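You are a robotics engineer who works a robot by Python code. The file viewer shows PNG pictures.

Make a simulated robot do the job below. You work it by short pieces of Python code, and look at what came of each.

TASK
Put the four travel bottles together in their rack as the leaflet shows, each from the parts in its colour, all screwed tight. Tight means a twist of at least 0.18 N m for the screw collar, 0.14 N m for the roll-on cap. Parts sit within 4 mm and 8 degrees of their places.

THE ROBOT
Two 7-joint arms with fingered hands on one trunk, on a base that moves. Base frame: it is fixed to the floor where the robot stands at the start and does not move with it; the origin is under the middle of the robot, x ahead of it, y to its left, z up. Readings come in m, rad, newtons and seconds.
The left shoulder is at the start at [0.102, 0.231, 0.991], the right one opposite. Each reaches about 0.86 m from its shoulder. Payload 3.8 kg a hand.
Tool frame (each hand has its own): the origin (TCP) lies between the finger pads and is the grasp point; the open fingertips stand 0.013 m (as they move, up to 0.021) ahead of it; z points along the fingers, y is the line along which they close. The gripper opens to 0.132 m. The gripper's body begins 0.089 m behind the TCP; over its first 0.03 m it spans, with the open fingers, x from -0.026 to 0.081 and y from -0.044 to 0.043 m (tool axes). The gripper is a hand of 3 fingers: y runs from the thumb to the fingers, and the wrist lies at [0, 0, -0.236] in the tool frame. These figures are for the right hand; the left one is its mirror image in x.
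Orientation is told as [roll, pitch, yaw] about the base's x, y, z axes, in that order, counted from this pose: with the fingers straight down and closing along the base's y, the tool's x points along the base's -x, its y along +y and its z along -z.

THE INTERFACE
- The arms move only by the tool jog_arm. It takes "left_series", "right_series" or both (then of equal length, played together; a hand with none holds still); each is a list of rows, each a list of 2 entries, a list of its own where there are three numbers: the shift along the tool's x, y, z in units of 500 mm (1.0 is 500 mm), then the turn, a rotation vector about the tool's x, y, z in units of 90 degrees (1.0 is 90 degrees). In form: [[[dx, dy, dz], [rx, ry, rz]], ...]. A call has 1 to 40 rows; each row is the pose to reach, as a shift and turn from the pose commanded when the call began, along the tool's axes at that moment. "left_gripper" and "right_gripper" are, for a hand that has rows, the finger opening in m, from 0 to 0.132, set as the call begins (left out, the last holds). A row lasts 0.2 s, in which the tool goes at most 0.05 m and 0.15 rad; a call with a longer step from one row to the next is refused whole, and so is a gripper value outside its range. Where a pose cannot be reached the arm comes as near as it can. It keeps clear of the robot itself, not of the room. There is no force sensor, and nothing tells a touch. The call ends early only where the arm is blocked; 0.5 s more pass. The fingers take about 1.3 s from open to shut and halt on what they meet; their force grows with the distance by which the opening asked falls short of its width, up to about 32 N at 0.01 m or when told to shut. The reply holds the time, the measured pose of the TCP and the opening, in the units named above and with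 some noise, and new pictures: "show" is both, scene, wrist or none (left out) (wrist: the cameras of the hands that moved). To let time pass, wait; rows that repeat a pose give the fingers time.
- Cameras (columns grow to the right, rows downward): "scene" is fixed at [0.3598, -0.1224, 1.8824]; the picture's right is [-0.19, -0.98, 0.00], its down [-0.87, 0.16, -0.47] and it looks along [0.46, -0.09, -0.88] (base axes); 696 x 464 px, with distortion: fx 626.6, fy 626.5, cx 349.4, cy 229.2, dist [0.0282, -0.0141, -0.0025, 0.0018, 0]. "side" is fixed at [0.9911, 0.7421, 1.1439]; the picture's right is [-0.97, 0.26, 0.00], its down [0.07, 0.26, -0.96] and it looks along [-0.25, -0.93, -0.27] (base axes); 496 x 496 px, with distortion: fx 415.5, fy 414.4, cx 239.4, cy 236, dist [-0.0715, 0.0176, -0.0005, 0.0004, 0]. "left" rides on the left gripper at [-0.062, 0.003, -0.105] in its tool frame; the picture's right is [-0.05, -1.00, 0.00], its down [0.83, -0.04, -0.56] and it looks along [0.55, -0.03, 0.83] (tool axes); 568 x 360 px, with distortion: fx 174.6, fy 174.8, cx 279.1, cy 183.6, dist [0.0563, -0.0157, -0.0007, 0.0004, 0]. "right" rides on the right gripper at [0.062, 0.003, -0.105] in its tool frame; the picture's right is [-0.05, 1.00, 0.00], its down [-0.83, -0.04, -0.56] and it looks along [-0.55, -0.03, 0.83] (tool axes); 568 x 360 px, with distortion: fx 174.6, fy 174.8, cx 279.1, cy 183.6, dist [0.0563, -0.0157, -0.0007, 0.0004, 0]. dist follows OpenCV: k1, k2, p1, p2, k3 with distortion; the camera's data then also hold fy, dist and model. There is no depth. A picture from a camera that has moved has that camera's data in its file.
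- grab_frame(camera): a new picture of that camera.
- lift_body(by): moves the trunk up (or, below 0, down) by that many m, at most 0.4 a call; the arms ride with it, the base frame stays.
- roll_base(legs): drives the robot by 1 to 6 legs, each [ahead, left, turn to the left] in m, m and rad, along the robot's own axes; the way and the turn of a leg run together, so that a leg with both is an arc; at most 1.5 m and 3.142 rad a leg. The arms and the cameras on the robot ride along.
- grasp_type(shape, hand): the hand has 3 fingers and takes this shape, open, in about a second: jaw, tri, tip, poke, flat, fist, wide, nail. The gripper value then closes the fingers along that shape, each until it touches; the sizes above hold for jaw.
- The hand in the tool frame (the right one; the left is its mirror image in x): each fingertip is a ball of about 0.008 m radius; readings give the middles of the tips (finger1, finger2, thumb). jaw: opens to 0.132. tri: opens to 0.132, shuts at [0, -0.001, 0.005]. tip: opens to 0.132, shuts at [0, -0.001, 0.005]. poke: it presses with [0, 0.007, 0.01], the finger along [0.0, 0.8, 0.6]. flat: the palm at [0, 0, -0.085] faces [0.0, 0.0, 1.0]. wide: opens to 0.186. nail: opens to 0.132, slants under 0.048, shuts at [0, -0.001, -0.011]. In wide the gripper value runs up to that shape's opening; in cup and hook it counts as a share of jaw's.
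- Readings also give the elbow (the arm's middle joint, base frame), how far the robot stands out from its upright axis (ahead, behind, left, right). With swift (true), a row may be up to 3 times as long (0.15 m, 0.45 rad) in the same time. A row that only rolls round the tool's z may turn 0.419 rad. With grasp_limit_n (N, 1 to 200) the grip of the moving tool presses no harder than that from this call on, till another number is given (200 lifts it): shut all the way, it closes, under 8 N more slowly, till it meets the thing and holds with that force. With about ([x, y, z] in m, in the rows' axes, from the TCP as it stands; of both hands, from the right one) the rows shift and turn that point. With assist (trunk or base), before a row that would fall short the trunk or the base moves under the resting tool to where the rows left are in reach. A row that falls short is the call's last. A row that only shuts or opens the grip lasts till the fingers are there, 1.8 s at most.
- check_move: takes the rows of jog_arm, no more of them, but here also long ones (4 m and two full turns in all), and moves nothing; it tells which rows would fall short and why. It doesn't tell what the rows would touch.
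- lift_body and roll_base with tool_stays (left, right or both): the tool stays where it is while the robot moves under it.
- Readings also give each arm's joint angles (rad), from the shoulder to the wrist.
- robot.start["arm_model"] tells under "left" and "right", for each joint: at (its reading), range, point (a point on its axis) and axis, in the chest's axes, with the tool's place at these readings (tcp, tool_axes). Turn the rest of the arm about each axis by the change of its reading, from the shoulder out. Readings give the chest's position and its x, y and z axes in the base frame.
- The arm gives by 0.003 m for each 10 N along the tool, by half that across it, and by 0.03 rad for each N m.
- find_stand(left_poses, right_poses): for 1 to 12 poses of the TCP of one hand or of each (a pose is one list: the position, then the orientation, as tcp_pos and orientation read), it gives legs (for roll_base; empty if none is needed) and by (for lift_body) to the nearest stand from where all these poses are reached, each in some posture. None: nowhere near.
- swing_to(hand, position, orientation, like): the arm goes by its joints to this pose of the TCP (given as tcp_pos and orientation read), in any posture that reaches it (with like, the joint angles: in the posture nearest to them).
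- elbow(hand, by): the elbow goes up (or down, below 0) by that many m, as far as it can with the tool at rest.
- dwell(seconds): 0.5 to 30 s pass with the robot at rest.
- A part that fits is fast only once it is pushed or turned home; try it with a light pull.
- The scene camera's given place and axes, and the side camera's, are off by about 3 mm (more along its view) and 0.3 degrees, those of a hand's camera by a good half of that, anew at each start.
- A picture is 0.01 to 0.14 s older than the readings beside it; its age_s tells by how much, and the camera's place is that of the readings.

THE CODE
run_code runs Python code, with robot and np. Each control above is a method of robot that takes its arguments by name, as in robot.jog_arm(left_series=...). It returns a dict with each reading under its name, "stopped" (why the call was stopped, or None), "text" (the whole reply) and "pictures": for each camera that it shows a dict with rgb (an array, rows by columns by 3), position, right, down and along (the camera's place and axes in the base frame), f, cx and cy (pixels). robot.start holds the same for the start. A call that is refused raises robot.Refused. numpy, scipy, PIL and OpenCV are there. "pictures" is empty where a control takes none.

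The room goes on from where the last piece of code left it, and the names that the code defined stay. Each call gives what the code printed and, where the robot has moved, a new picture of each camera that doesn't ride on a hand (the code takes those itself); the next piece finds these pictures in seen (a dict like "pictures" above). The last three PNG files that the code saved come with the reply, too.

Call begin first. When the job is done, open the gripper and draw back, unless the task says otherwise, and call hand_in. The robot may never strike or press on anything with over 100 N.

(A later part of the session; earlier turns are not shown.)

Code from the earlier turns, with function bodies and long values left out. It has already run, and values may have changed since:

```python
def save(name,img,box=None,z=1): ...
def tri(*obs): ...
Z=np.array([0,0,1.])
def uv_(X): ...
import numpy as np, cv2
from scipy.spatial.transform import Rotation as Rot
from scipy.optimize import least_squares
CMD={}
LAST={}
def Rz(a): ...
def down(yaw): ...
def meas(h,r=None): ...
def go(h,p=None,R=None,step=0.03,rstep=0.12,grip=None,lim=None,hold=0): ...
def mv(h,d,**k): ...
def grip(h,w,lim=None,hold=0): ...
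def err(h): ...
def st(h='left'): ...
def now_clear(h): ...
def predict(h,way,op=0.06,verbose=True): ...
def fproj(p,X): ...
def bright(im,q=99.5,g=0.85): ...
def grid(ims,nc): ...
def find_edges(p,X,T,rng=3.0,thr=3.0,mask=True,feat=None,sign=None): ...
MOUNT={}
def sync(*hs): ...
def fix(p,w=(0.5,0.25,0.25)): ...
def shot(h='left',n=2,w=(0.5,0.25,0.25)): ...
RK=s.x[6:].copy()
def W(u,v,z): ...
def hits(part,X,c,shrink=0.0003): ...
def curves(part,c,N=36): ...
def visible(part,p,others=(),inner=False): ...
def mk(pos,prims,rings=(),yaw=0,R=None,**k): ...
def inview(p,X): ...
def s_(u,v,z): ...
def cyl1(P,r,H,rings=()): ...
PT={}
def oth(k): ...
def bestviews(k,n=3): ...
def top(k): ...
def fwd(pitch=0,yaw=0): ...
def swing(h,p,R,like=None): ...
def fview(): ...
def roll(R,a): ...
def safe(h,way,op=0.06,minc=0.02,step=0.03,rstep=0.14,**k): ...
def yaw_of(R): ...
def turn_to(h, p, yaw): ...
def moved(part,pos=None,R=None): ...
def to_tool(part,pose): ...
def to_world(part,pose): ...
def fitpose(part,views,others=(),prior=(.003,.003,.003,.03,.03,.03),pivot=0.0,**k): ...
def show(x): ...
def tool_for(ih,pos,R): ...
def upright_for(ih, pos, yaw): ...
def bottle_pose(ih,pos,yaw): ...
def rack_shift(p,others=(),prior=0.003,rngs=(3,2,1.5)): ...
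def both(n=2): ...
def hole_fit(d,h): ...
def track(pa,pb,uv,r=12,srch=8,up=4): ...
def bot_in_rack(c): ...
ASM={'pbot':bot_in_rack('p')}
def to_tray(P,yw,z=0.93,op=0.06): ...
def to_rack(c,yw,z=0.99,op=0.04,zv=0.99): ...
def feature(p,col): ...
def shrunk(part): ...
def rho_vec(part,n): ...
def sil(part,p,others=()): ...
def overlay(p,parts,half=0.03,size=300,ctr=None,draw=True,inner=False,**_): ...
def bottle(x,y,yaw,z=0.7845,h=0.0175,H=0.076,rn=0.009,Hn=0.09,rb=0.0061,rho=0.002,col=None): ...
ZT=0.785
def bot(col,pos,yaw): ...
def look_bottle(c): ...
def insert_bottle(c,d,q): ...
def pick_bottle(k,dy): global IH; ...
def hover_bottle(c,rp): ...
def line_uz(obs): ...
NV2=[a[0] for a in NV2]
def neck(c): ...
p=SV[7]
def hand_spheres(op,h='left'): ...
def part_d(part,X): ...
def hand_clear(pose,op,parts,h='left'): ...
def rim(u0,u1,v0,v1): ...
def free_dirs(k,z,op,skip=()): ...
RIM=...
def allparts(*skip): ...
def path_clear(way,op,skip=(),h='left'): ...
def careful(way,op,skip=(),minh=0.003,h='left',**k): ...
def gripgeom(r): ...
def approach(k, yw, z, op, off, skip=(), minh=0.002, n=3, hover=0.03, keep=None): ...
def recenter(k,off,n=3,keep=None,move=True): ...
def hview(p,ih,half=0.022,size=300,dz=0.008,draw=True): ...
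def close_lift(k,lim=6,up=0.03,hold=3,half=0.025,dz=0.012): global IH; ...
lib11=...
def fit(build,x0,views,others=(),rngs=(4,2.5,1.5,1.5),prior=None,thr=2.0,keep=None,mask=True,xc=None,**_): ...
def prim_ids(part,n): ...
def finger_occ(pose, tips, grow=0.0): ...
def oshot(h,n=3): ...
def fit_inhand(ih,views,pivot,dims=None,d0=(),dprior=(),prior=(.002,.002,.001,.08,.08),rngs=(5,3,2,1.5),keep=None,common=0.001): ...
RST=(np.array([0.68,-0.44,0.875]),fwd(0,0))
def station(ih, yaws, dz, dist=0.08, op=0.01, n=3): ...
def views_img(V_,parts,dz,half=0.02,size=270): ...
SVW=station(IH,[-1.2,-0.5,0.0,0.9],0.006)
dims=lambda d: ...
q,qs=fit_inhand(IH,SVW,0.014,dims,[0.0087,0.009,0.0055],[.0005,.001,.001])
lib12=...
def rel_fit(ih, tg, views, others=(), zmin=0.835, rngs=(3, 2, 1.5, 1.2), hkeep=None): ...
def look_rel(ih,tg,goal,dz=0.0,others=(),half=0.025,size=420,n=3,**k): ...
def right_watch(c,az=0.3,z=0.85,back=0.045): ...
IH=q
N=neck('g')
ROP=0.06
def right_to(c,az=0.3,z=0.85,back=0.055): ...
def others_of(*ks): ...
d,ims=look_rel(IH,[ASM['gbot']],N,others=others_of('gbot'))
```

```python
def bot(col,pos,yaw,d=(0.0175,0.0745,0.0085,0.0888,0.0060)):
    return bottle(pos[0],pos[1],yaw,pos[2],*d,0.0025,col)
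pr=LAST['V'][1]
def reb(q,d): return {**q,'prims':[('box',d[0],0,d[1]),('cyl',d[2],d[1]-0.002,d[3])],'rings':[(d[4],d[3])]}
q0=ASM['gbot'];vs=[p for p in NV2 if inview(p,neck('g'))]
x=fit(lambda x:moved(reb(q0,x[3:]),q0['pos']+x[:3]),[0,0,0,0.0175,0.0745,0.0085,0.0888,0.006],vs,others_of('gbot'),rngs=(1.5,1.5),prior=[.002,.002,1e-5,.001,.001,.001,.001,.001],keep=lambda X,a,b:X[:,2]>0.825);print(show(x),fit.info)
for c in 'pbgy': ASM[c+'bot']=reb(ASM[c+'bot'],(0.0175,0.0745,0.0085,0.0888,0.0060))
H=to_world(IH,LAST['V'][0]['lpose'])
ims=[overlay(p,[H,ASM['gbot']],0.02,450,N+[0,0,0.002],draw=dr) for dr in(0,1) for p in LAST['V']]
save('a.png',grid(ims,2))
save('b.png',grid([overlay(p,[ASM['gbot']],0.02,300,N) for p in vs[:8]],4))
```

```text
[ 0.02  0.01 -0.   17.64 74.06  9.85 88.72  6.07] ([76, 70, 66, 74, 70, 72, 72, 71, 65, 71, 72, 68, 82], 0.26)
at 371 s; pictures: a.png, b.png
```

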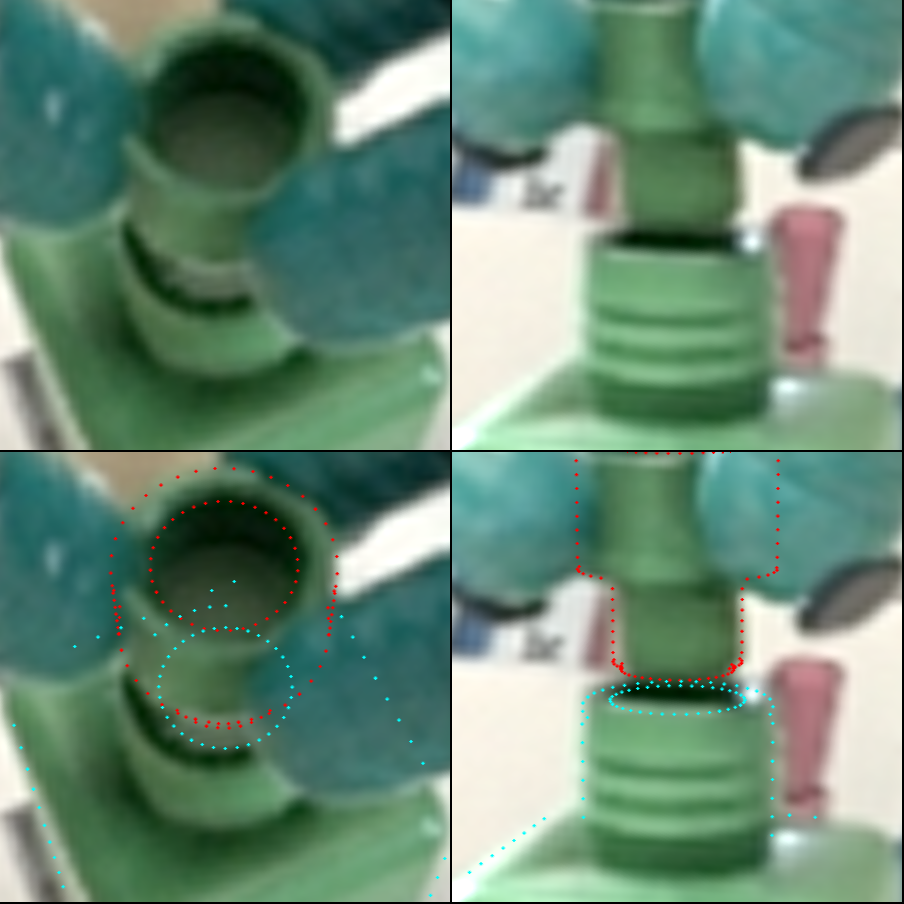

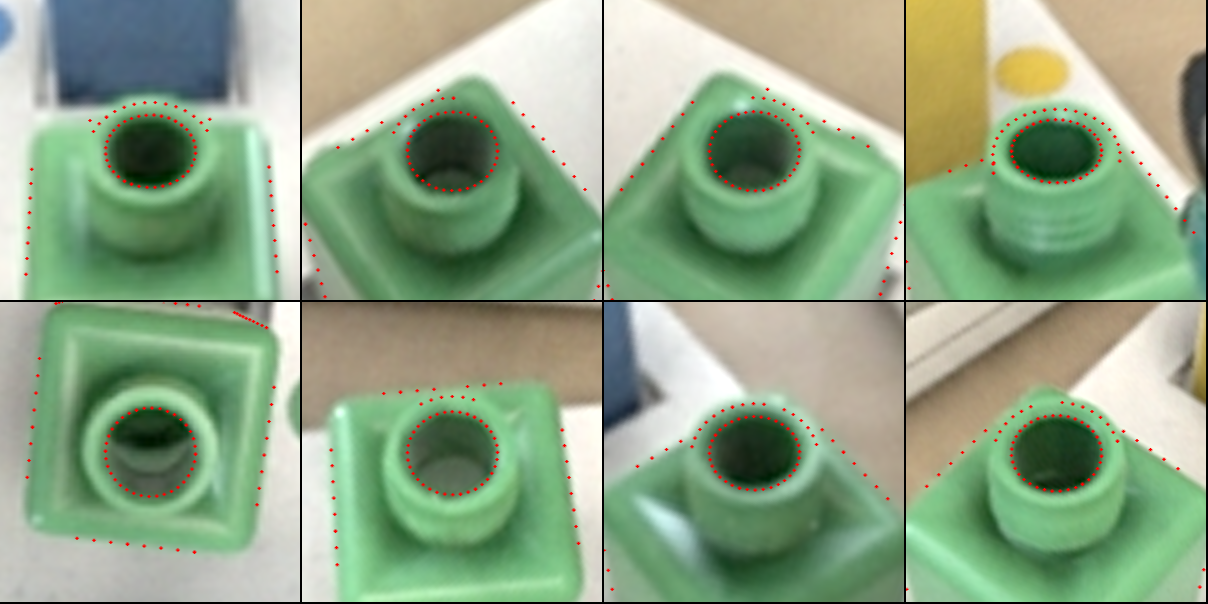

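```python
def look_rel(ih,tg,goal,c,azs=(0.65,-0.2),dz=0.0,others=None,half=0.02,size=400,n=3,z=0.85,back=0.055,useleft=True,**k):
    V_=[oshot('left',n)];azs=list(azs)
    a0=np.arctan2(CMD['right'][1][1,2],CMD['right'][1][0,2]);azs.sort(key=lambda a:abs(a-a0))
    for az in azs:
        w=right_watch(c,az,z,back)
        if np.linalg.norm(CMD['right'][0]-w[0])>0.0005:
            if np.linalg.norm(CMD['right'][0]-w[0])<0.065: careful([w],ROP,h='right',minh=0.005)
            else: right_to(c,az,z,back)
        p=oshot('right',n);p['lpose']=V_[0]['lpose'];p['occ']=V_[0]['occ'];V_.append(p)
    if others is None: others=[v for v in ASM.values() if not any(v is t for t in tg)]
    if not useleft: V_=V_[1:]
    H,x,ps=rel_fit(ih,tg,V_,others,**k);tip=H['pos']+H['R'][:,2]*dz;d=tip-goal
    print('offset',show(d),'corr',show(x),fit.info,'err',err('left')[0].round(1));LAST['V']=V_
    return d,[overlay(p,pp,half,size,(tip+goal)/2+[0,0,0.003]) for p,pp in zip(V_,ps)]
for az in (0.8,0.65,-0.2,-0.4):
    w=right_watch('g',az,0.85,0.06);print(az,hand_clear(w,ROP,allparts(),'right'));predict('right',[w])
d,ims=look_rel(IH,[ASM['gbot']],N,'g',back=0.06)
save('a.png',grid(ims,3))
```

```text
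0.8 (-0.0188, 'ybot')
[ 0.7463 -0.5013  0.85  ] (0.087, 'leaf', 'tip') ikerr 0.0101 [ 1.58  0.07 -2.09  0.2   0.77  1.35  2.6 ] [ 0.358 -0.5    0.991]
0.65 (-0.0061, 'ybot')
[ 0.7404 -0.4946  0.85  ] (0.089, 'leaf', 'tip') ikerr 0.0001 [ 1.65  0.29 -2.02  0.74  0.88  1.06  2.33] [ 0.328 -0.555  1.03 ]
-0.2 (0.0186, 'bbot')
[ 0.7293 -0.4464  0.85  ] (0.117, 'leaf', 'tip') ikerr 0.0002 [ 1.44  0.37 -1.69  1.61  2.35  1.    0.48] [ 0.283 -0.562  0.979]
-0.4 (0.0064, 'bbot')
[ 0.7329 -0.4349  0.85  ] (0.114, 'leaf', 'tip') ikerr 0.0002 [ 1.38  0.23 -1.64  1.57  2.45  1.22  0.32] [ 0.304 -0.527  0.953]
Traceback (most recent call last):
  File "code49", line 18, in <module>
    d,ims=look_rel(IH,[ASM['gbot']],N,'g',back=0.06)
          ~~~~~~~~^^^^^^^^^^^^^^^^^^^^^^^^^^^^^^^^^^
  File "code49", line 8, in look_rel
    if np.linalg.norm(CMD['right'][0]-w[0])<0.065: careful([w],ROP,h='right',minh=0.005)
                                                   ~~~~~~~^^^^^^^^^^^^^^^^^^^^^^^^^^^^^^
  File "code42", line 12, in careful
    if c[0]<minh: raise RuntimeError('hand not clear %s'%(c,))
                  ^^^^^^^^^^^^^^^^^^^^^^^^^^^^^^^^^^^^^^^^^^^^
RuntimeError: hand not clear (-0.0061, 'ybot')
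at 371 s; pictures: none, as the robot has not moved
```

```python
ROP=0.04
def rpose(y,z=0.85,x=0.737): return np.array([x,y,z]),fwd(0,0.05)
def right_at(y,z=0.85,x=0.737):
    w=rpose(y,z,x);p0=CMD['right'][0]
    if np.linalg.norm(p0-w[0])<0.0005: return
    return careful([w],ROP,h='right',minh=0.006,step=0.035)
DY={'p':(0.01,-0.12),'b':(0.07,-0.085),'g':(0.075,-0.075),'y':(0.085,-0.06)}
def look_rel(ih,tg,goal,c,dz=0.0,others=None,half=0.02,size=400,n=3,z=0.85,useleft=True,dys=None,**k):
    V_=[oshot('left',n)];ys=sorted([neck(c)[1]+d for d in (dys or DY[c])],key=lambda y:abs(y-CMD['right'][0][1]))
    for y in ys:
        right_at(y,z);p=oshot('right',n);p['lpose']=V_[0]['lpose'];p['occ']=V_[0]['occ'];V_.append(p)
    if others is None: others=[v for v in ASM.values() if not any(v is t for t in tg)]
    LAST['V']=V_
    if not useleft: V_=V_[1:]
    H,x,ps=rel_fit(ih,tg,V_,others,**k);tip=H['pos']+H['R'][:,2]*dz;d=tip-goal
    print('offset',show(d),'corr',show(x),fit.info,'err',err('left')[0].round(1))
    return d,[overlay(p,pp,half,size,(tip+goal)/2+[0,0,0.003]) for p,pp in zip(V_,ps)]
mv('right',[-0.012,0,0]);grip('right',ROP,hold=1)
d,ims=look_rel(IH,[ASM['gbot']],N,'g',zmin=0.85)
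save('a.png',grid(ims,3))
H,x,ps=rel_fit(IH,[ASM['gbot']],LAST['V'][1:],others_of('gbot'),zmin=0.865);print(show(H['pos']-N),fit.info)
```

```text
offset [-0.1  -0.29  3.01] corr [ 0.11 -0.22  0.16 -0.31  0.19  0.06 -0.08  0.48 -0.27 -0.53  0.26  0.66] ([36, 2, 68, 62, 72, 53], 0.22) err [-0.6  0.1 -0.5]
[0.54 0.12 2.76] ([67, 49, 73, 34], 0.18)
at 375 s; pictures: scene, side, a.png
```

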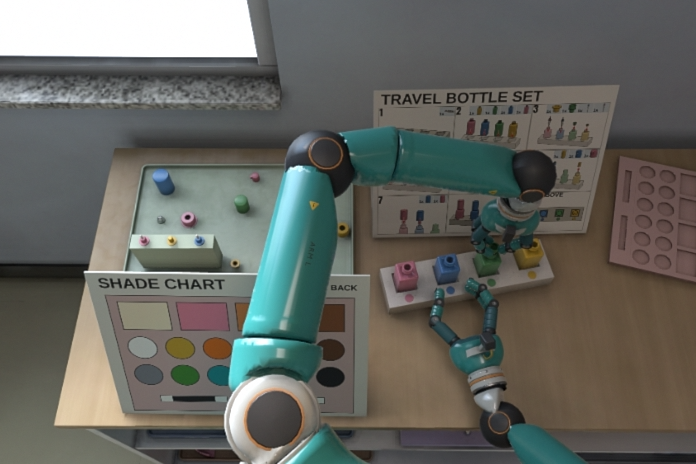

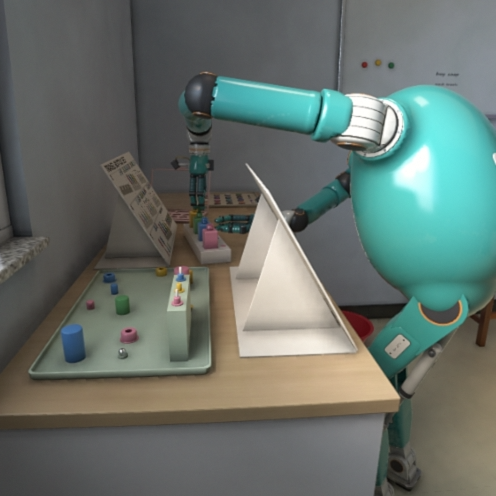

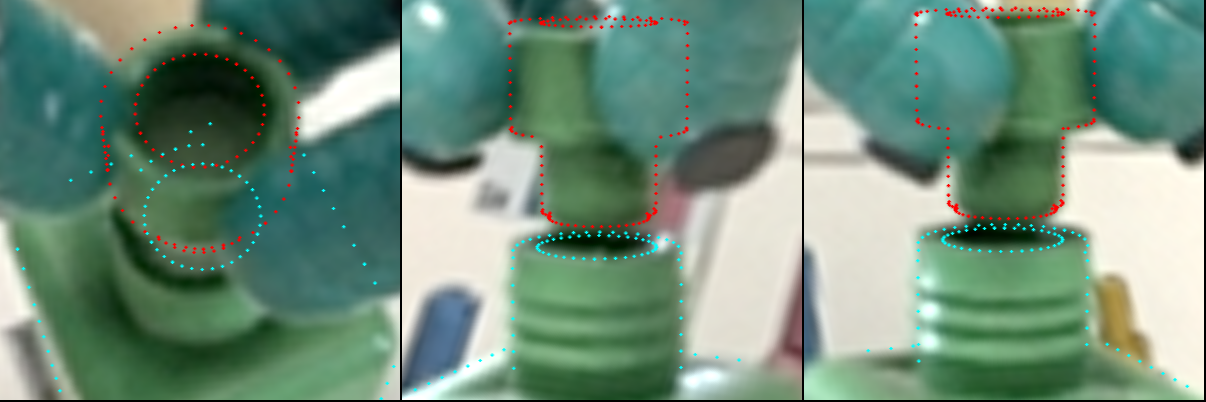

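```python
def lower(ih,gap,deps,dz,step=0.002,slipmax=1.5,errmax=2.5,r=10,watch=None):
    # gap: height of the part's foot above its reference; deps: depths to visit
    ref=shot('left',2);q=to_world(ih,ref['pose']);uv=fproj(ref,q['pos']+q['R'][:,2]*dz)[0];p0=CMD['left'][0].copy();ims=[]
    for dep in deps:
        go('left',p0-[0,0,gap+dep],step=step);e=err('left');p=shot('left',1);t=track(ref,p,uv,up=8,r=r,srch=5)
        print(round(dep*1000,1),e[0].round(1),'slip',t,LAST['r']['left_opening'])
        if watch is not None: ims.append(overlay(shot('right',2),[],0.02,230,watch,draw=False))
        if e[0][2]>errmax or np.linalg.norm(t[0])>slipmax: print('halt');break
    return dep,ims
mv('left',[-0.0003,0,0])
dep,ims=lower(IH,0.0029,[0.0,0.001,0.002,0.004,0.006,0.008,0.009,0.010],0.0195,watch=N+[0,0,0.004])
save('a.png',grid(ims,6))
```

```text
0.0 [-0.4 -0.4  0.5] slip (array([0.  , 0.12]), 0.99) 0.0062
1.0 [0.4 0.9 1.4] slip (array([0.12, 0.25]), 0.99) 0.0062
2.0 [ 0.5 -0.1 -0.6] slip (array([-0.62,  0.25]), 0.98) 0.006
4.0 [-0.6  0.6  2. ] slip (array([-0.62,  0.5 ]), 0.97) 0.0062
6.0 [-0.   0.8  1.7] slip (array([-1.  ,  0.75]), 0.97) 0.0062
8.0 [ 0.5 -0.1  3.5] slip (array([-1.  ,  0.88]), 0.96) 0.0063
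halt
at 379 s; pictures: scene, side, a.png
```

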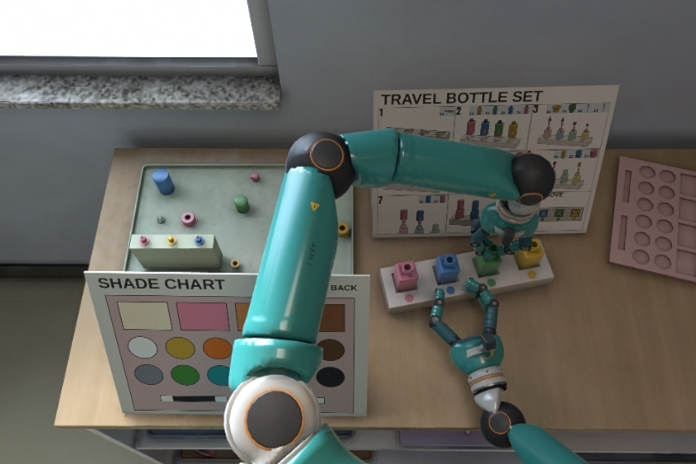

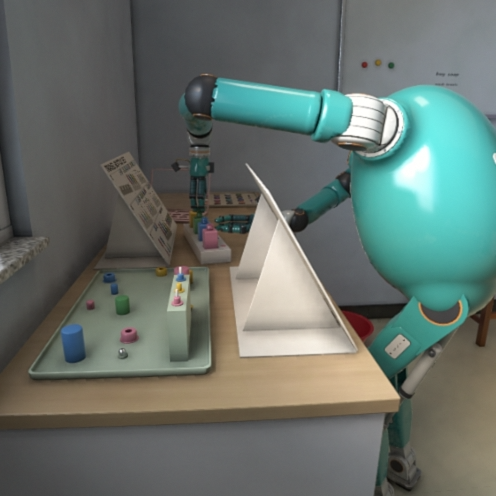

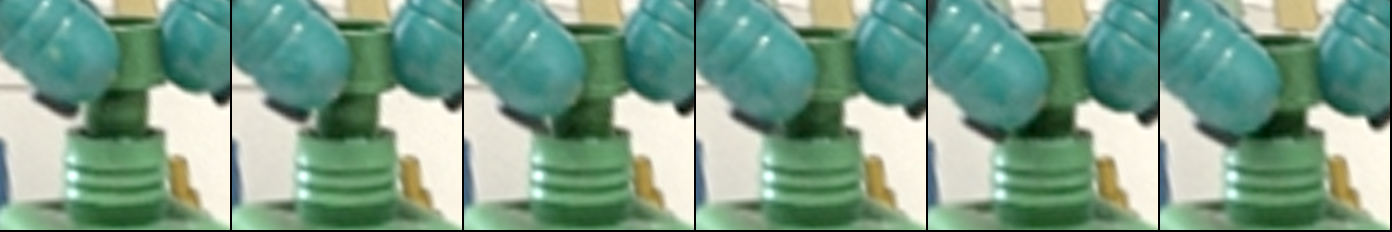

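```python
print(grip('left',0.0,lim=13,hold=1))
ims=[]
for i in range(6):
    mv('left',[0,0,-0.0015]);e=err('left');print(i,e[0].round(1),e[1].round(0),LAST['r']['left_opening'],LAST['r']['left_fingertips'])
    ims.append(overlay(shot('right',2),[],0.02,230,N+[0,0,0.004],draw=False))
    if e[0][2]>6.5: break
save('a.png',grid(ims,6))
```

```text
0.0079
0 [-0.9 -0.8  4.7] [-4.  2. -0.] 0.0078 [[-0.0117, 0.0122, 0.0037], [0.0122, 0.0101, 0.0048], [0.0002, -0.0113, 0.0039]]
1 [-1.7 -1.2  4.3] [-6.  0. -0.] 0.0078 [[-0.0117, 0.0122, 0.0037], [0.0122, 0.0101, 0.0048], [0.0002, -0.0113, 0.0039]]
2 [ 0.6 -1.6  5.6] [ 1. -6.  2.] 0.0079 [[-0.0117, 0.0122, 0.0037], [0.0122, 0.0101, 0.0048], [-0.0003, -0.0118, 0.0032]]
3 [ 0.7 -1.5  6.7] [-1. -5. -2.] 0.0079 [[-0.0117, 0.0122, 0.0037], [0.0122, 0.0101, 0.0048], [-0.0003, -0.0118, 0.0032]]
at 381 s; pictures: scene, side, a.png
```

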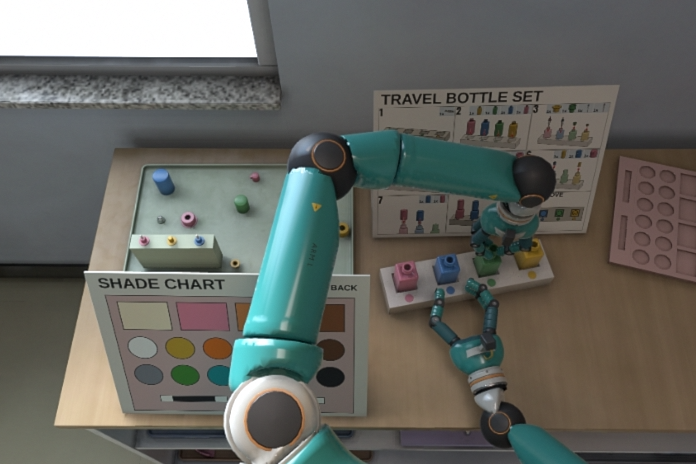

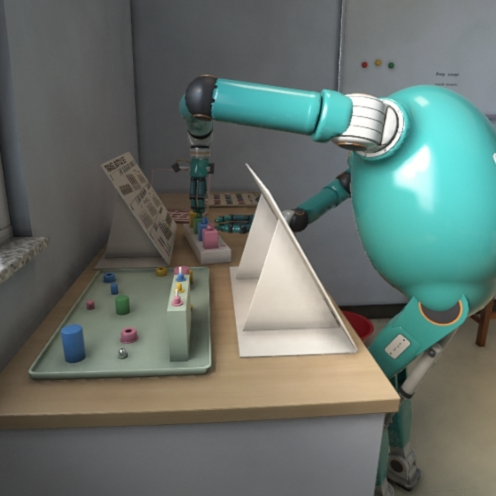

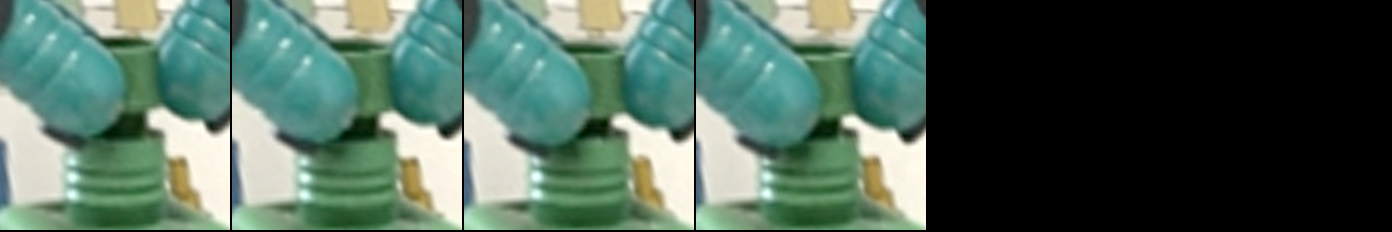

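```python
mv('left',[0,0,0.0065],step=0.002);print(err('left'))
grip('left',0.03,hold=1);mv('left',[0,0,0.03],step=0.01)
def seat_look(part,tg,c,ctr,half=0.02,size=400,dys=None,z=0.85,zmin=0.85,prior=(.001,.001,.003,.05,.05),n=3,left=False,pivot=0.0,keep_part=None,rngs=(4,2.5,1.5,1.2)):
    V_=[];occ=finger_occ(CMD['left'],LAST['r']['left_fingertips'])
    for y in sorted([neck(c)[1]+d for d in (dys or DY[c])],key=lambda y:abs(y-CMD['right'][0][1])):
        right_at(y,z);p=shot('right',n);p['occ']=occ;V_.append(p)
    if left: V_.append(oshot('left',n))
    oo=[v for v in ASM.values() if not any(v is t for t in tg) and v is not part];VV=[];idx=[]
    for i,p in enumerate(V_):
        a=dict(p);a['occ']=p['occ']+oo+list(tg);a['held']=True;VV.append(a);idx.append((i,-1))
        for j,t in enumerate(tg):
            a=dict(p);a['occ']=p['occ']+[part]+oo+[u for u in tg if u is not t];VV.append(a);idx.append((i,j))
    pv=part['pos']+part['R'][:,2]*pivot
    def one(x):
        dR=Rot.from_rotvec([x[3],x[4],0]).as_matrix();return moved(part,pv+x[:3]+dR@(part['pos']-pv),dR@part['R'])
    def b(x):
        q=one(x);return [moved(q,q['pos']+x[5+3*i:8+3*i]) if j<0 else moved(tg[j],tg[j]['pos']+x[5+3*i:8+3*i]) for i,j in idx]
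    x=fit(b,np.zeros(5+3*len(V_)),VV,prior=list(prior)+[0.001]*3*len(V_),rngs=rngs,keep=lambda X,pt,p:(X[:,2]>zmin)&(keep_part(X) if keep_part is not None and p.get('held') else True))
    q=one(x);ps=b(x);m=len(tg)+1;LAST['V']=V_
    print('part at',show(q['pos']-neck(c)),'axis',show(q['R'][:2,2]),'views',show(x[5:]),fit.info)
    return q,[overlay(p,ps[i*m:(i+1)*m],half,size,ctr,draw=dr) for dr in(0,1) for i,p in enumerate(V_)]
G=moved(IH,N-[0,0,0.006],np.eye(3))
G,ims=seat_look(G,[ASM['gbot']],'g',N+[0,0,0.003],size=350,keep_part=lambda X:X[:,2]>N[2])
save('a.png',grid(ims,4))
```

```text
(array([ 0.768 , -1.4138,  0.9919]), array([ 3.0473, -2.4137,  0.1146]))
part at [ 0.38  0.04 -3.98] axis [-40.97   7.38] views [-0.13  0.47  0.26  0.21 -0.23 -0.62] ([69, 28, 70, 32], 0.21)
at 386 s; pictures: scene, side, a.png
```

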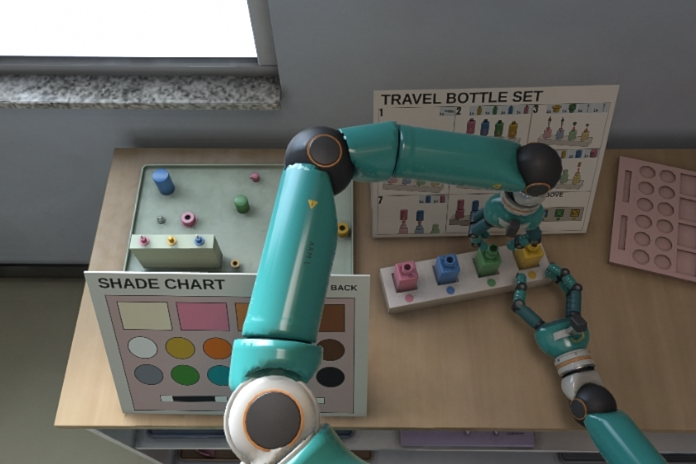

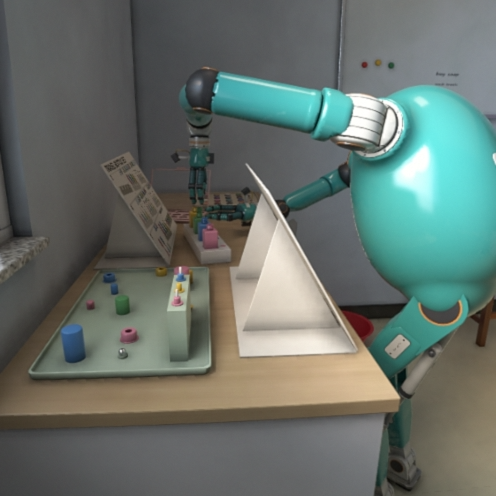

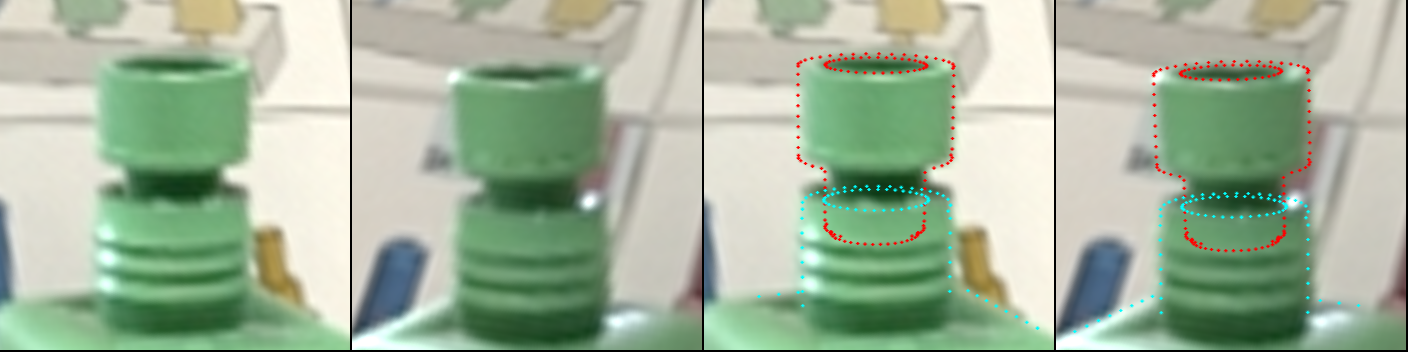

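```python
def press(top,yaw,travel,fmax=0.010,step=0.002,off=(0,0.001),watch=None,tipz=0.0125,op=0.0,size=230,half=0.02,start=0.003):
    R=down(yaw);p=np.array(top)-R@[off[0],off[1],0]+[0,0,tipz];ims=[]
    safe('left',turn_to('left',np.r_[p[:2],max(CMD['left'][0][2],p[2]+0.012)],yaw),0.03)
    grip('left',op,lim=200,hold=1);go('left',p+[0,0,start],step=0.006)
    for dep in np.arange(0,travel+fmax+0.0021,step):
        go('left',p-[0,0,dep],step=0.003);e=err('left')[0]
        print('cmd %.1f  give %s  sunk %.1f'%(dep*1000,e.round(1),dep*1000-e[2]),LAST['r']['left_fingertips'])
        if watch is not None: ims.append(overlay(shot('right',1),[],half,size,watch,draw=False))
        if e[2]>fmax*1000: break
    return ims
right_at(N[1]+0.0)
ims=press(G['pos']+G['R'][:,2]*0.0195,-0.0,0.005,fmax=0.009,watch=N+[0,0,0.01])
save('a.png',grid(ims,6))
```

```text
cmd 0.0  give [-0.6  0.6 -0.4]  sunk 0.4 [[-0.0118, 0.0006, 0.0029], [0.0125, 0.0022, 0.0028], [0.0002, 0.0018, 0.0007]]
cmd 2.0  give [ 0.5 -0.5  0.1]  sunk 1.9 [[-0.0118, 0.0006, 0.0029], [0.0125, 0.0022, 0.0028], [0.0002, 0.0018, 0.0007]]
cmd 4.0  give [ 0.6 -0.5  1.7]  sunk 2.3 [[-0.0118, 0.0006, 0.0029], [0.0125, 0.0022, 0.0028], [0.0002, 0.0018, 0.0007]]
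cmd 6.0  give [ 1.8 -0.1  4. ]  sunk 2.0 [[-0.0118, 0.0006, 0.0029], [0.0125, 0.0022, 0.0028], [0.0002, 0.0018, 0.0007]]
cmd 8.0  give [-1.4 -0.5  5.2]  sunk 2.8 [[-0.0119, -0.0003, 0.0032], [0.0125, 0.0022, 0.0028], [0.0004, 0.0023, 0.0005]]
cmd 10.0  give [-0.  -0.2  5.7]  sunk 4.3 [[-0.0119, -0.0003, 0.0032], [0.0125, 0.0022, 0.0028], [0.0004, 0.0023, 0.0005]]
cmd 12.0  give [ 0.9 -0.5  5.8]  sunk 6.2 [[-0.0119, -0.0003, 0.0032], [0.0115, 0.0011, 0.0023], [0.0004, 0.0023, 0.0005]]
cmd 14.0  give [ 1.  -0.6  7.3]  sunk 6.7 [[-0.0119, -0.0003, 0.0032], [0.0115, 0.0011, 0.0023], [0.0004, 0.0023, 0.0005]]
cmd 16.0  give [ 0.5 -0.7  8.4]  sunk 7.6 [[-0.0118, -0.0008, 0.0023], [0.0115, 0.0011, 0.0023], [0.0004, 0.0023, 0.0005]]
at 396 s; pictures: scene, side, a.png
```

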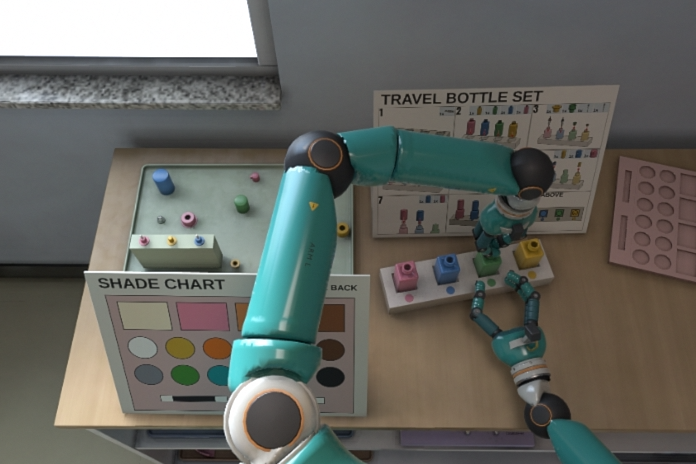

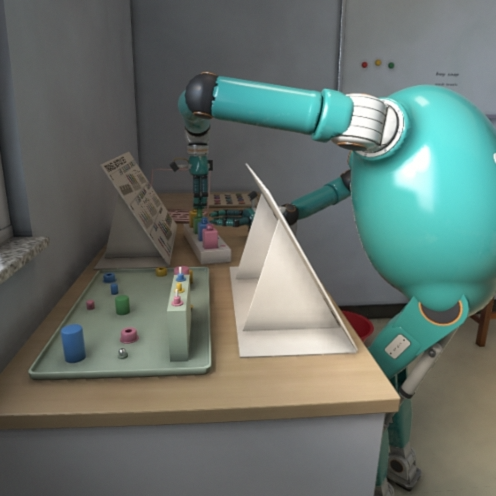

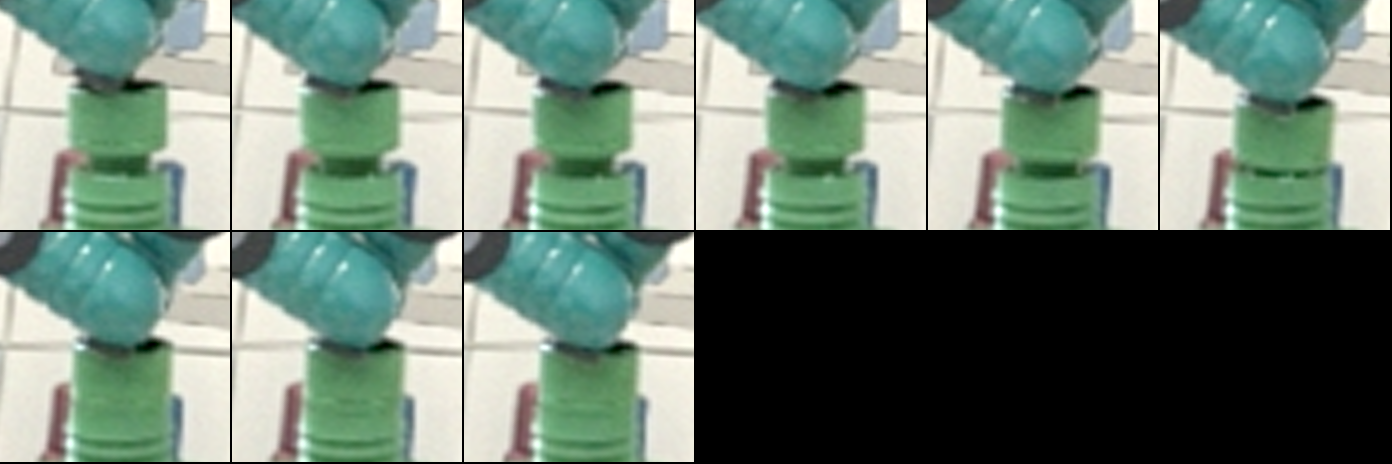

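```python
mv('left',[0,0,0.012],step=0.004);mv('left',[0,0,0.03],step=0.015)
G,ims=seat_look(moved(G,N-[0,0,0.009],np.eye(3)),[ASM['gbot']],'g',N+[0,0,0.003],size=300,keep_part=lambda X:X[:,2]>N[2]+0.001)
ASM['gins']=G;save('b.png',grid(ims,4))
PT['yins']=mk(PT['yins']['pos'],[('cyl',0.0092,0.008,0.0094),('cyl',0.0055,0,0.008)],[(0.003,0.0094)],col='y')
opc,yc=gripgeom(0.009);yw=np.radians(-130)
grip('left',0.028,lim=6)
to_tray(PT['yins']['pos'],yw,0.91,0.03)
IH,p2,q=approach('yins',yw,0.8008,0.026,[0,yc])
i1=overlay(p2,[q],0.03,400,q['pos']+[0,0,0.012])
grip('left',opc+0.005,hold=2);IH,p3,q=recenter('yins',[0,yc]);print(LAST['r']['left_fingertips'],now_clear('left'))
save('a.png',grid([i1,overlay(p3,[q],0.03,400,q['pos']+[0,0,0.012])],2))
```

```text
part at [ 0.62  0.21 -8.11] axis [-57.58 -19.94] views [-0.6  -0.36 -0.06 -0.07  0.23 -0.02] ([55, 20, 52, 25], 0.19)
clear (0.0141, 'blk')
hover [-0.28  0.94] ([106], 0.13)
clear (0.0068, 'rimF')
in tool [ 0.2   1.97 15.83] ([108], 0.16) err [-0.8 -0.8 -0.3]
in tool [-0.1   2.2  16.03] ([105], 0.17) err [-0.9 -0.6  0.1]
[[-0.0122, 0.018, 0.0061], [0.0118, 0.017, 0.0051], [0.0004, -0.0184, 0.0035]] (0.019, 'chart', 'fing')
at 416 s; pictures: scene, side, b.png, a.png
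```

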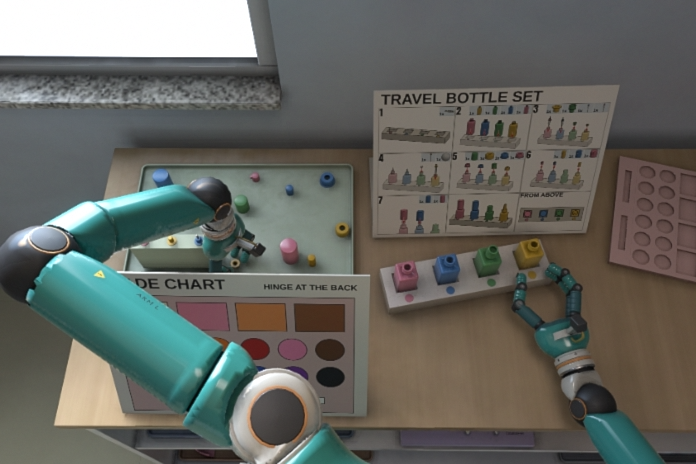

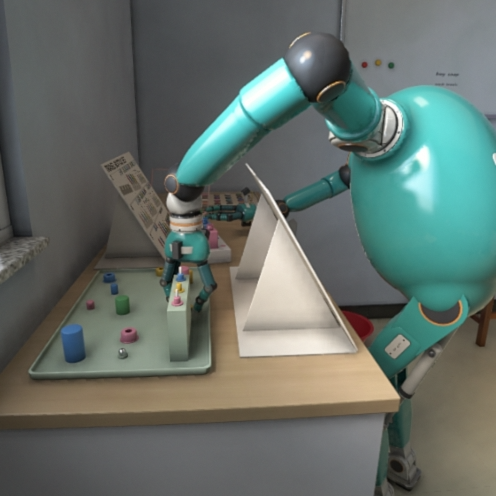

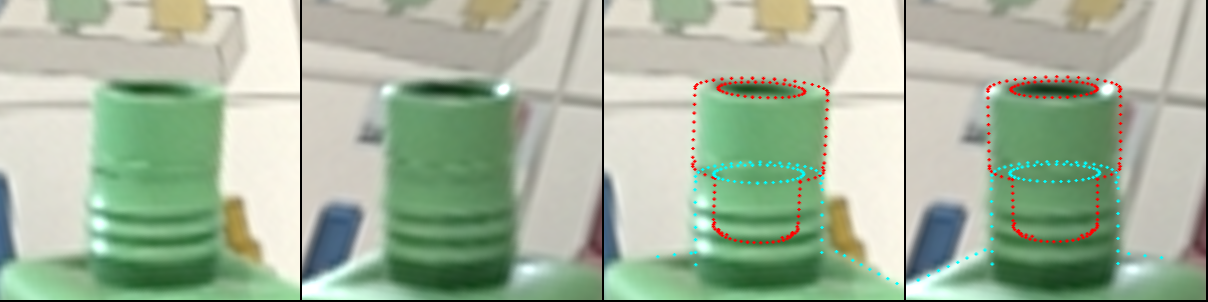

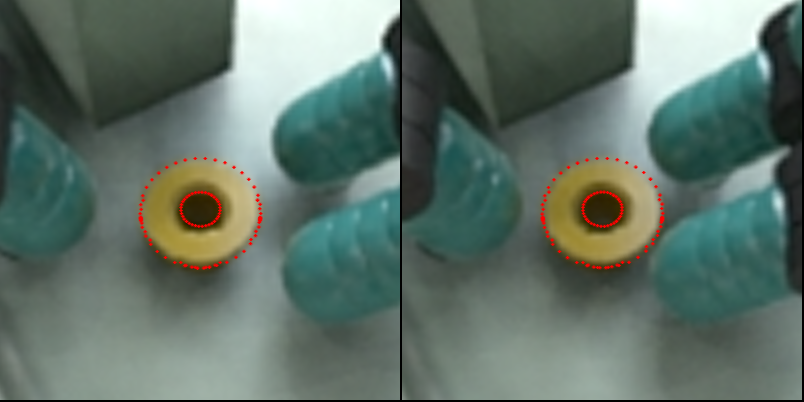

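```python
mv('left',[0,0,-0.0007]);IH['pos'][2]-=0.0007;print(err('left'))
save('a.png',grid(close_lift('yins',dz=0.009),4))
```

```text
(array([ 0.7057, -0.9731, -0.1   ]), array([-2.8169, -0.2549,  5.93  ]))
open 0.0086 [[-0.0121, 0.0107, 0.0053], [0.012, 0.013, 0.0058], [0.0006, -0.0117, 0.0042]] 417.3
open 0.0 [[-0.0122, 0.0044, 0.0053], [0.0119, 0.0049, 0.0054], [-0.0003, -0.0043, 0.0042]]
shift [0. 0. 0. 0. 0. 0.] ([0], None)
IH [-0.1   2.2  15.33] [-0.73  1.3 ]
at 420 s; pictures: scene, side, a.png
```

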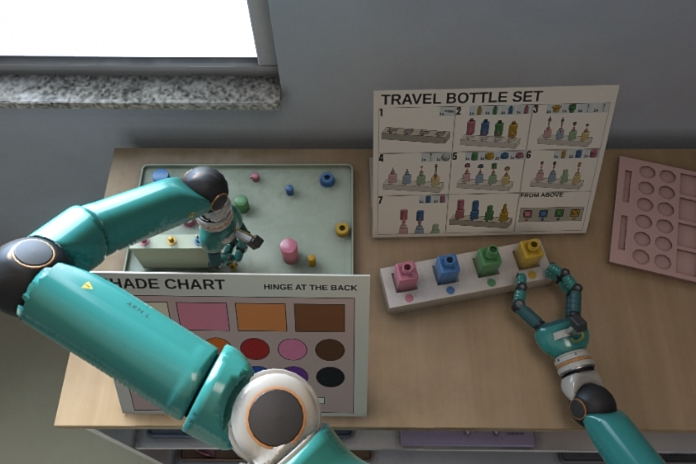

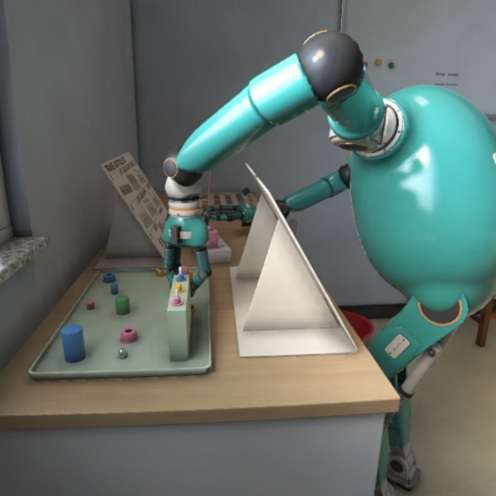

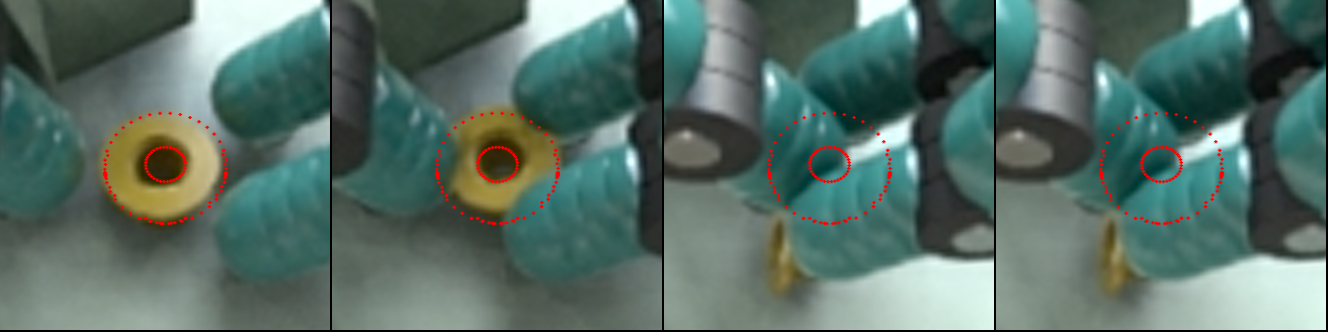

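```python
mv('left',[0,0,0.01]);grip('left',0.045,hold=2)
P=PT['yins']['pos'];YV=[shot(n=3)]
for u,v,z,a in [(0.89,0.15,0.85,-130),(0.90,0.14,0.85,-100),(0.90,0.15,0.885,-50),(0.91,0.15,0.90,-11)]:
    try:
        print(careful(turn_to('left',W(u,v,z),np.radians(a)),0.045));YV.append(shot(n=3))
    except RuntimeError as e: print(e)
save('a.png',grid([overlay(p,[],0.035,400,P+[0,0,0.005],draw=False) for p in YV],3))
```

```text
(0.0178, 'blk')
(0.0273, 'blk')
(0.0127, 'blk')
(0.0108, 'blk')
at 429 s; pictures: scene, side, a.png
```

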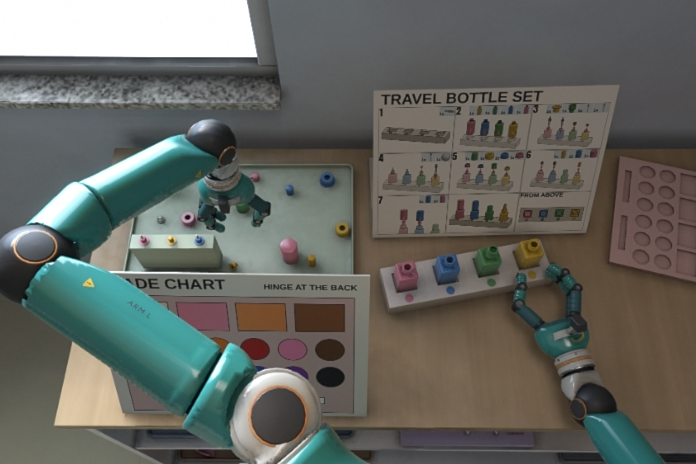

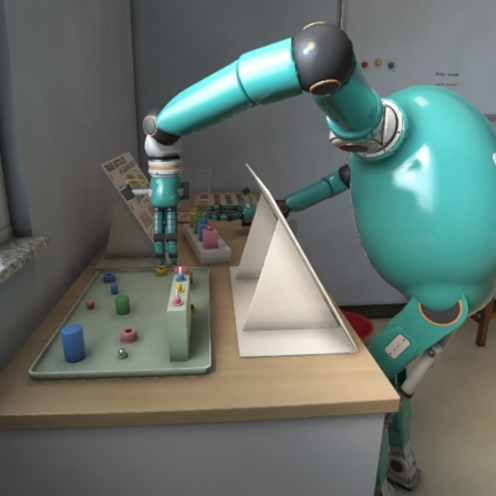

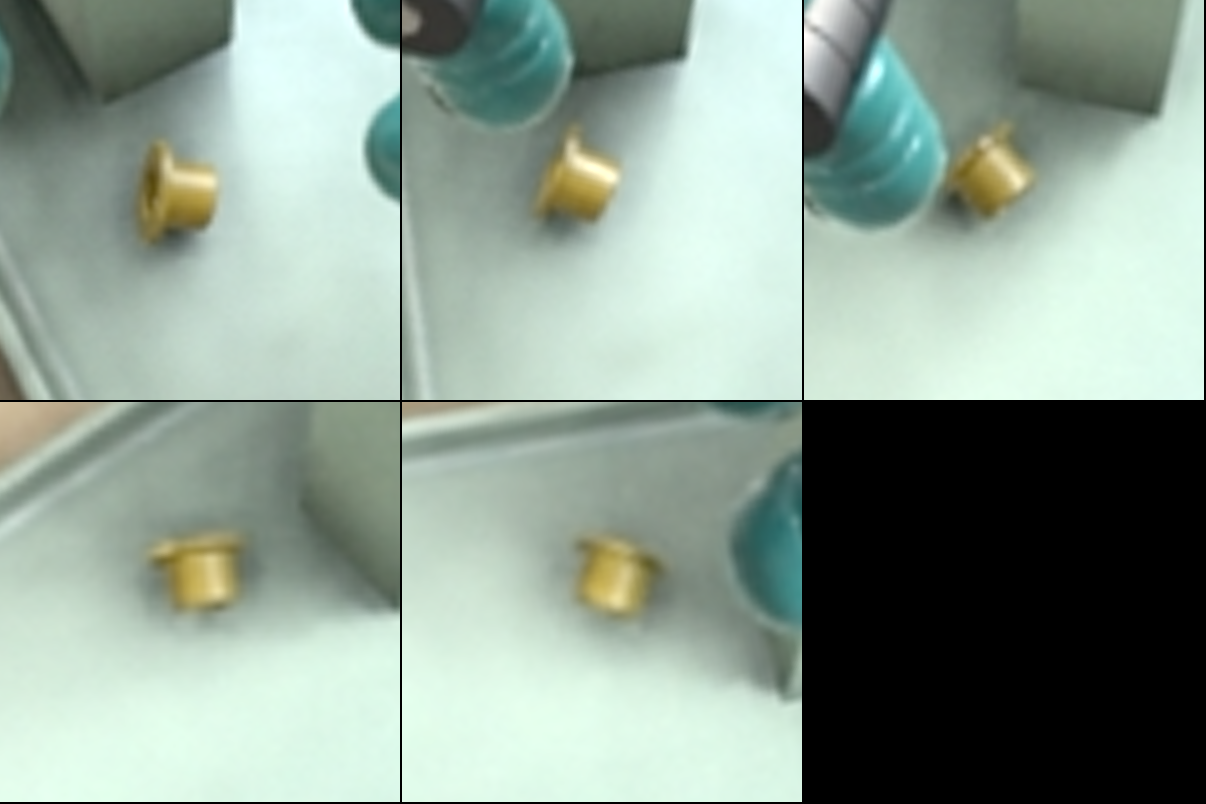

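```python
YP=[('cyl',0.009,0.008,0.0094),('cyl',0.0056,0,0.008)]
def lying(x,prims=YP):
    # x: foot centre x,y,z, azimuth of the axis (foot to flange), elevation
    a=np.array([np.cos(x[3])*np.cos(x[4]),np.sin(x[3])*np.cos(x[4]),np.sin(x[4])]);e1=np.cross(Z,a);e1/=np.linalg.norm(e1)
    return mk(x[:3],prims,[],R=np.c_[e1,np.cross(a,e1),a],col='y')
def fit_lying(x0,views,rngs=(8,5,3,2,1.5)):
    x=fit(lying,x0,views,[PT['blk']],rngs=rngs,prior=[.01,.01,.001,.5,.15]);print(x,uv_(x[:3]),np.degrees(x[3:]),fit.info);return x
def ycent(p,P,rad=0.02):
    f=feature(p,'y');uv=fproj(p,P)[0];yy,xx=np.mgrid[:f.shape[0],:f.shape[1]];rr=rad/((P-p['position'])@p['along'])*175
    m=((xx-uv[0])**2+(yy-uv[1])**2<rr**2);m&=f>0.45*f[m].max();return np.array([xx[m].mean(),yy[m].mean()])
C,res=tri(*[(p,ycent(p,P+[0,0,0.005])) for p in YV]);print(C,res)
az=np.radians(140)
xl=fit_lying([C[0]-0.005*np.cos(az),C[1]-0.005*np.sin(az),ZT+0.005,az,0.42],YV)
PT['yins']=lying(xl)
save('a.png',grid([overlay(p,[PT['yins']],0.02,280,C) for p in YV],5))
```

```text
[0.8901 0.0066 0.7929] [0.0005 0.0003 0.0003 0.0003 0.0004]
[0.8937 0.0038 0.791  2.4584 0.292 ] [0.8775 0.1698 0.791 ] [140.8546  16.7281] ([84, 82, 67, 85, 81], 0.19)
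at 429 s; pictures: a.png
```

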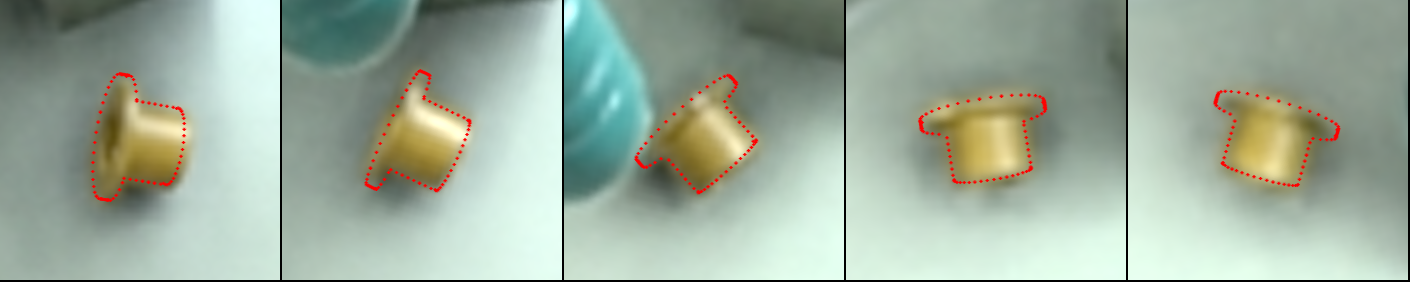

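```python
careful([(W(0.92,0.13,0.93),CMD['left'][1])],0.045)
az=xl[3];sdir=np.array([np.cos(az),np.sin(az),0]);yw=az-np.pi/2;F=np.r_[xl[:2],0]
careful(turn_to('left',W(0.93,0.13,0.93),yw),0.045)
grip('left',0.11,hold=3);T_=np.array(LAST['r']['left_fingertips']);print(T_)
tipm=np.array([0,T_[:2,1].mean(),0.005])
def tip_pose(s,H): return F+sdir*s+[0,0,ZT+H]-down(yw)@tipm,down(yw)
print([hand_clear(tip_pose(s,H),0.11,allparts('yins')) for s,H in((0.017,0.1),(0.017,0.05),(0.017,0.0193),(0.002,0.0193))])
print(careful([tip_pose(0.016,0.13),tip_pose(0.016,0.035)],0.11,('yins',),minh=0.002,step=0.015))
p=shot(n=3);st();print(now_clear('left'))
save('a.png',grid([overlay(p,[PT['yins']],0.04,500,C+[0,0,0.01]),cv2.resize(bright(p['rgb']),None,fx=1.4,fy=1.4)],2))
```

```text
[[-0.0111  0.0629  0.0052]
 [ 0.0115  0.0629  0.0047]
 [ 0.0001 -0.0636  0.0038]]
[(0.0072, 'blk'), (0.0006, 'blk'), (-0.0024, 'blk'), (-0.0028, 'blk')]
Traceback (most recent call last):
  File "code59", line 9, in <module>
    print(careful([tip_pose(0.016,0.13),tip_pose(0.016,0.035)],0.11,('yins',),minh=0.002,step=0.015))
          ~~~~~~~^^^^^^^^^^^^^^^^^^^^^^^^^^^^^^^^^^^^^^^^^^^^^^^^^^^^^^^^^^^^^^^^^^^^^^^^^^^^^^^^^^^
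  File "code42", line 12, in careful
    if c[0]<minh: raise RuntimeError('hand not clear %s'%(c,))
                  ^^^^^^^^^^^^^^^^^^^^^^^^^^^^^^^^^^^^^^^^^^^^
RuntimeError: hand not clear (-0.0024, 'blk')
at 433 s; pictures: scene, side
```

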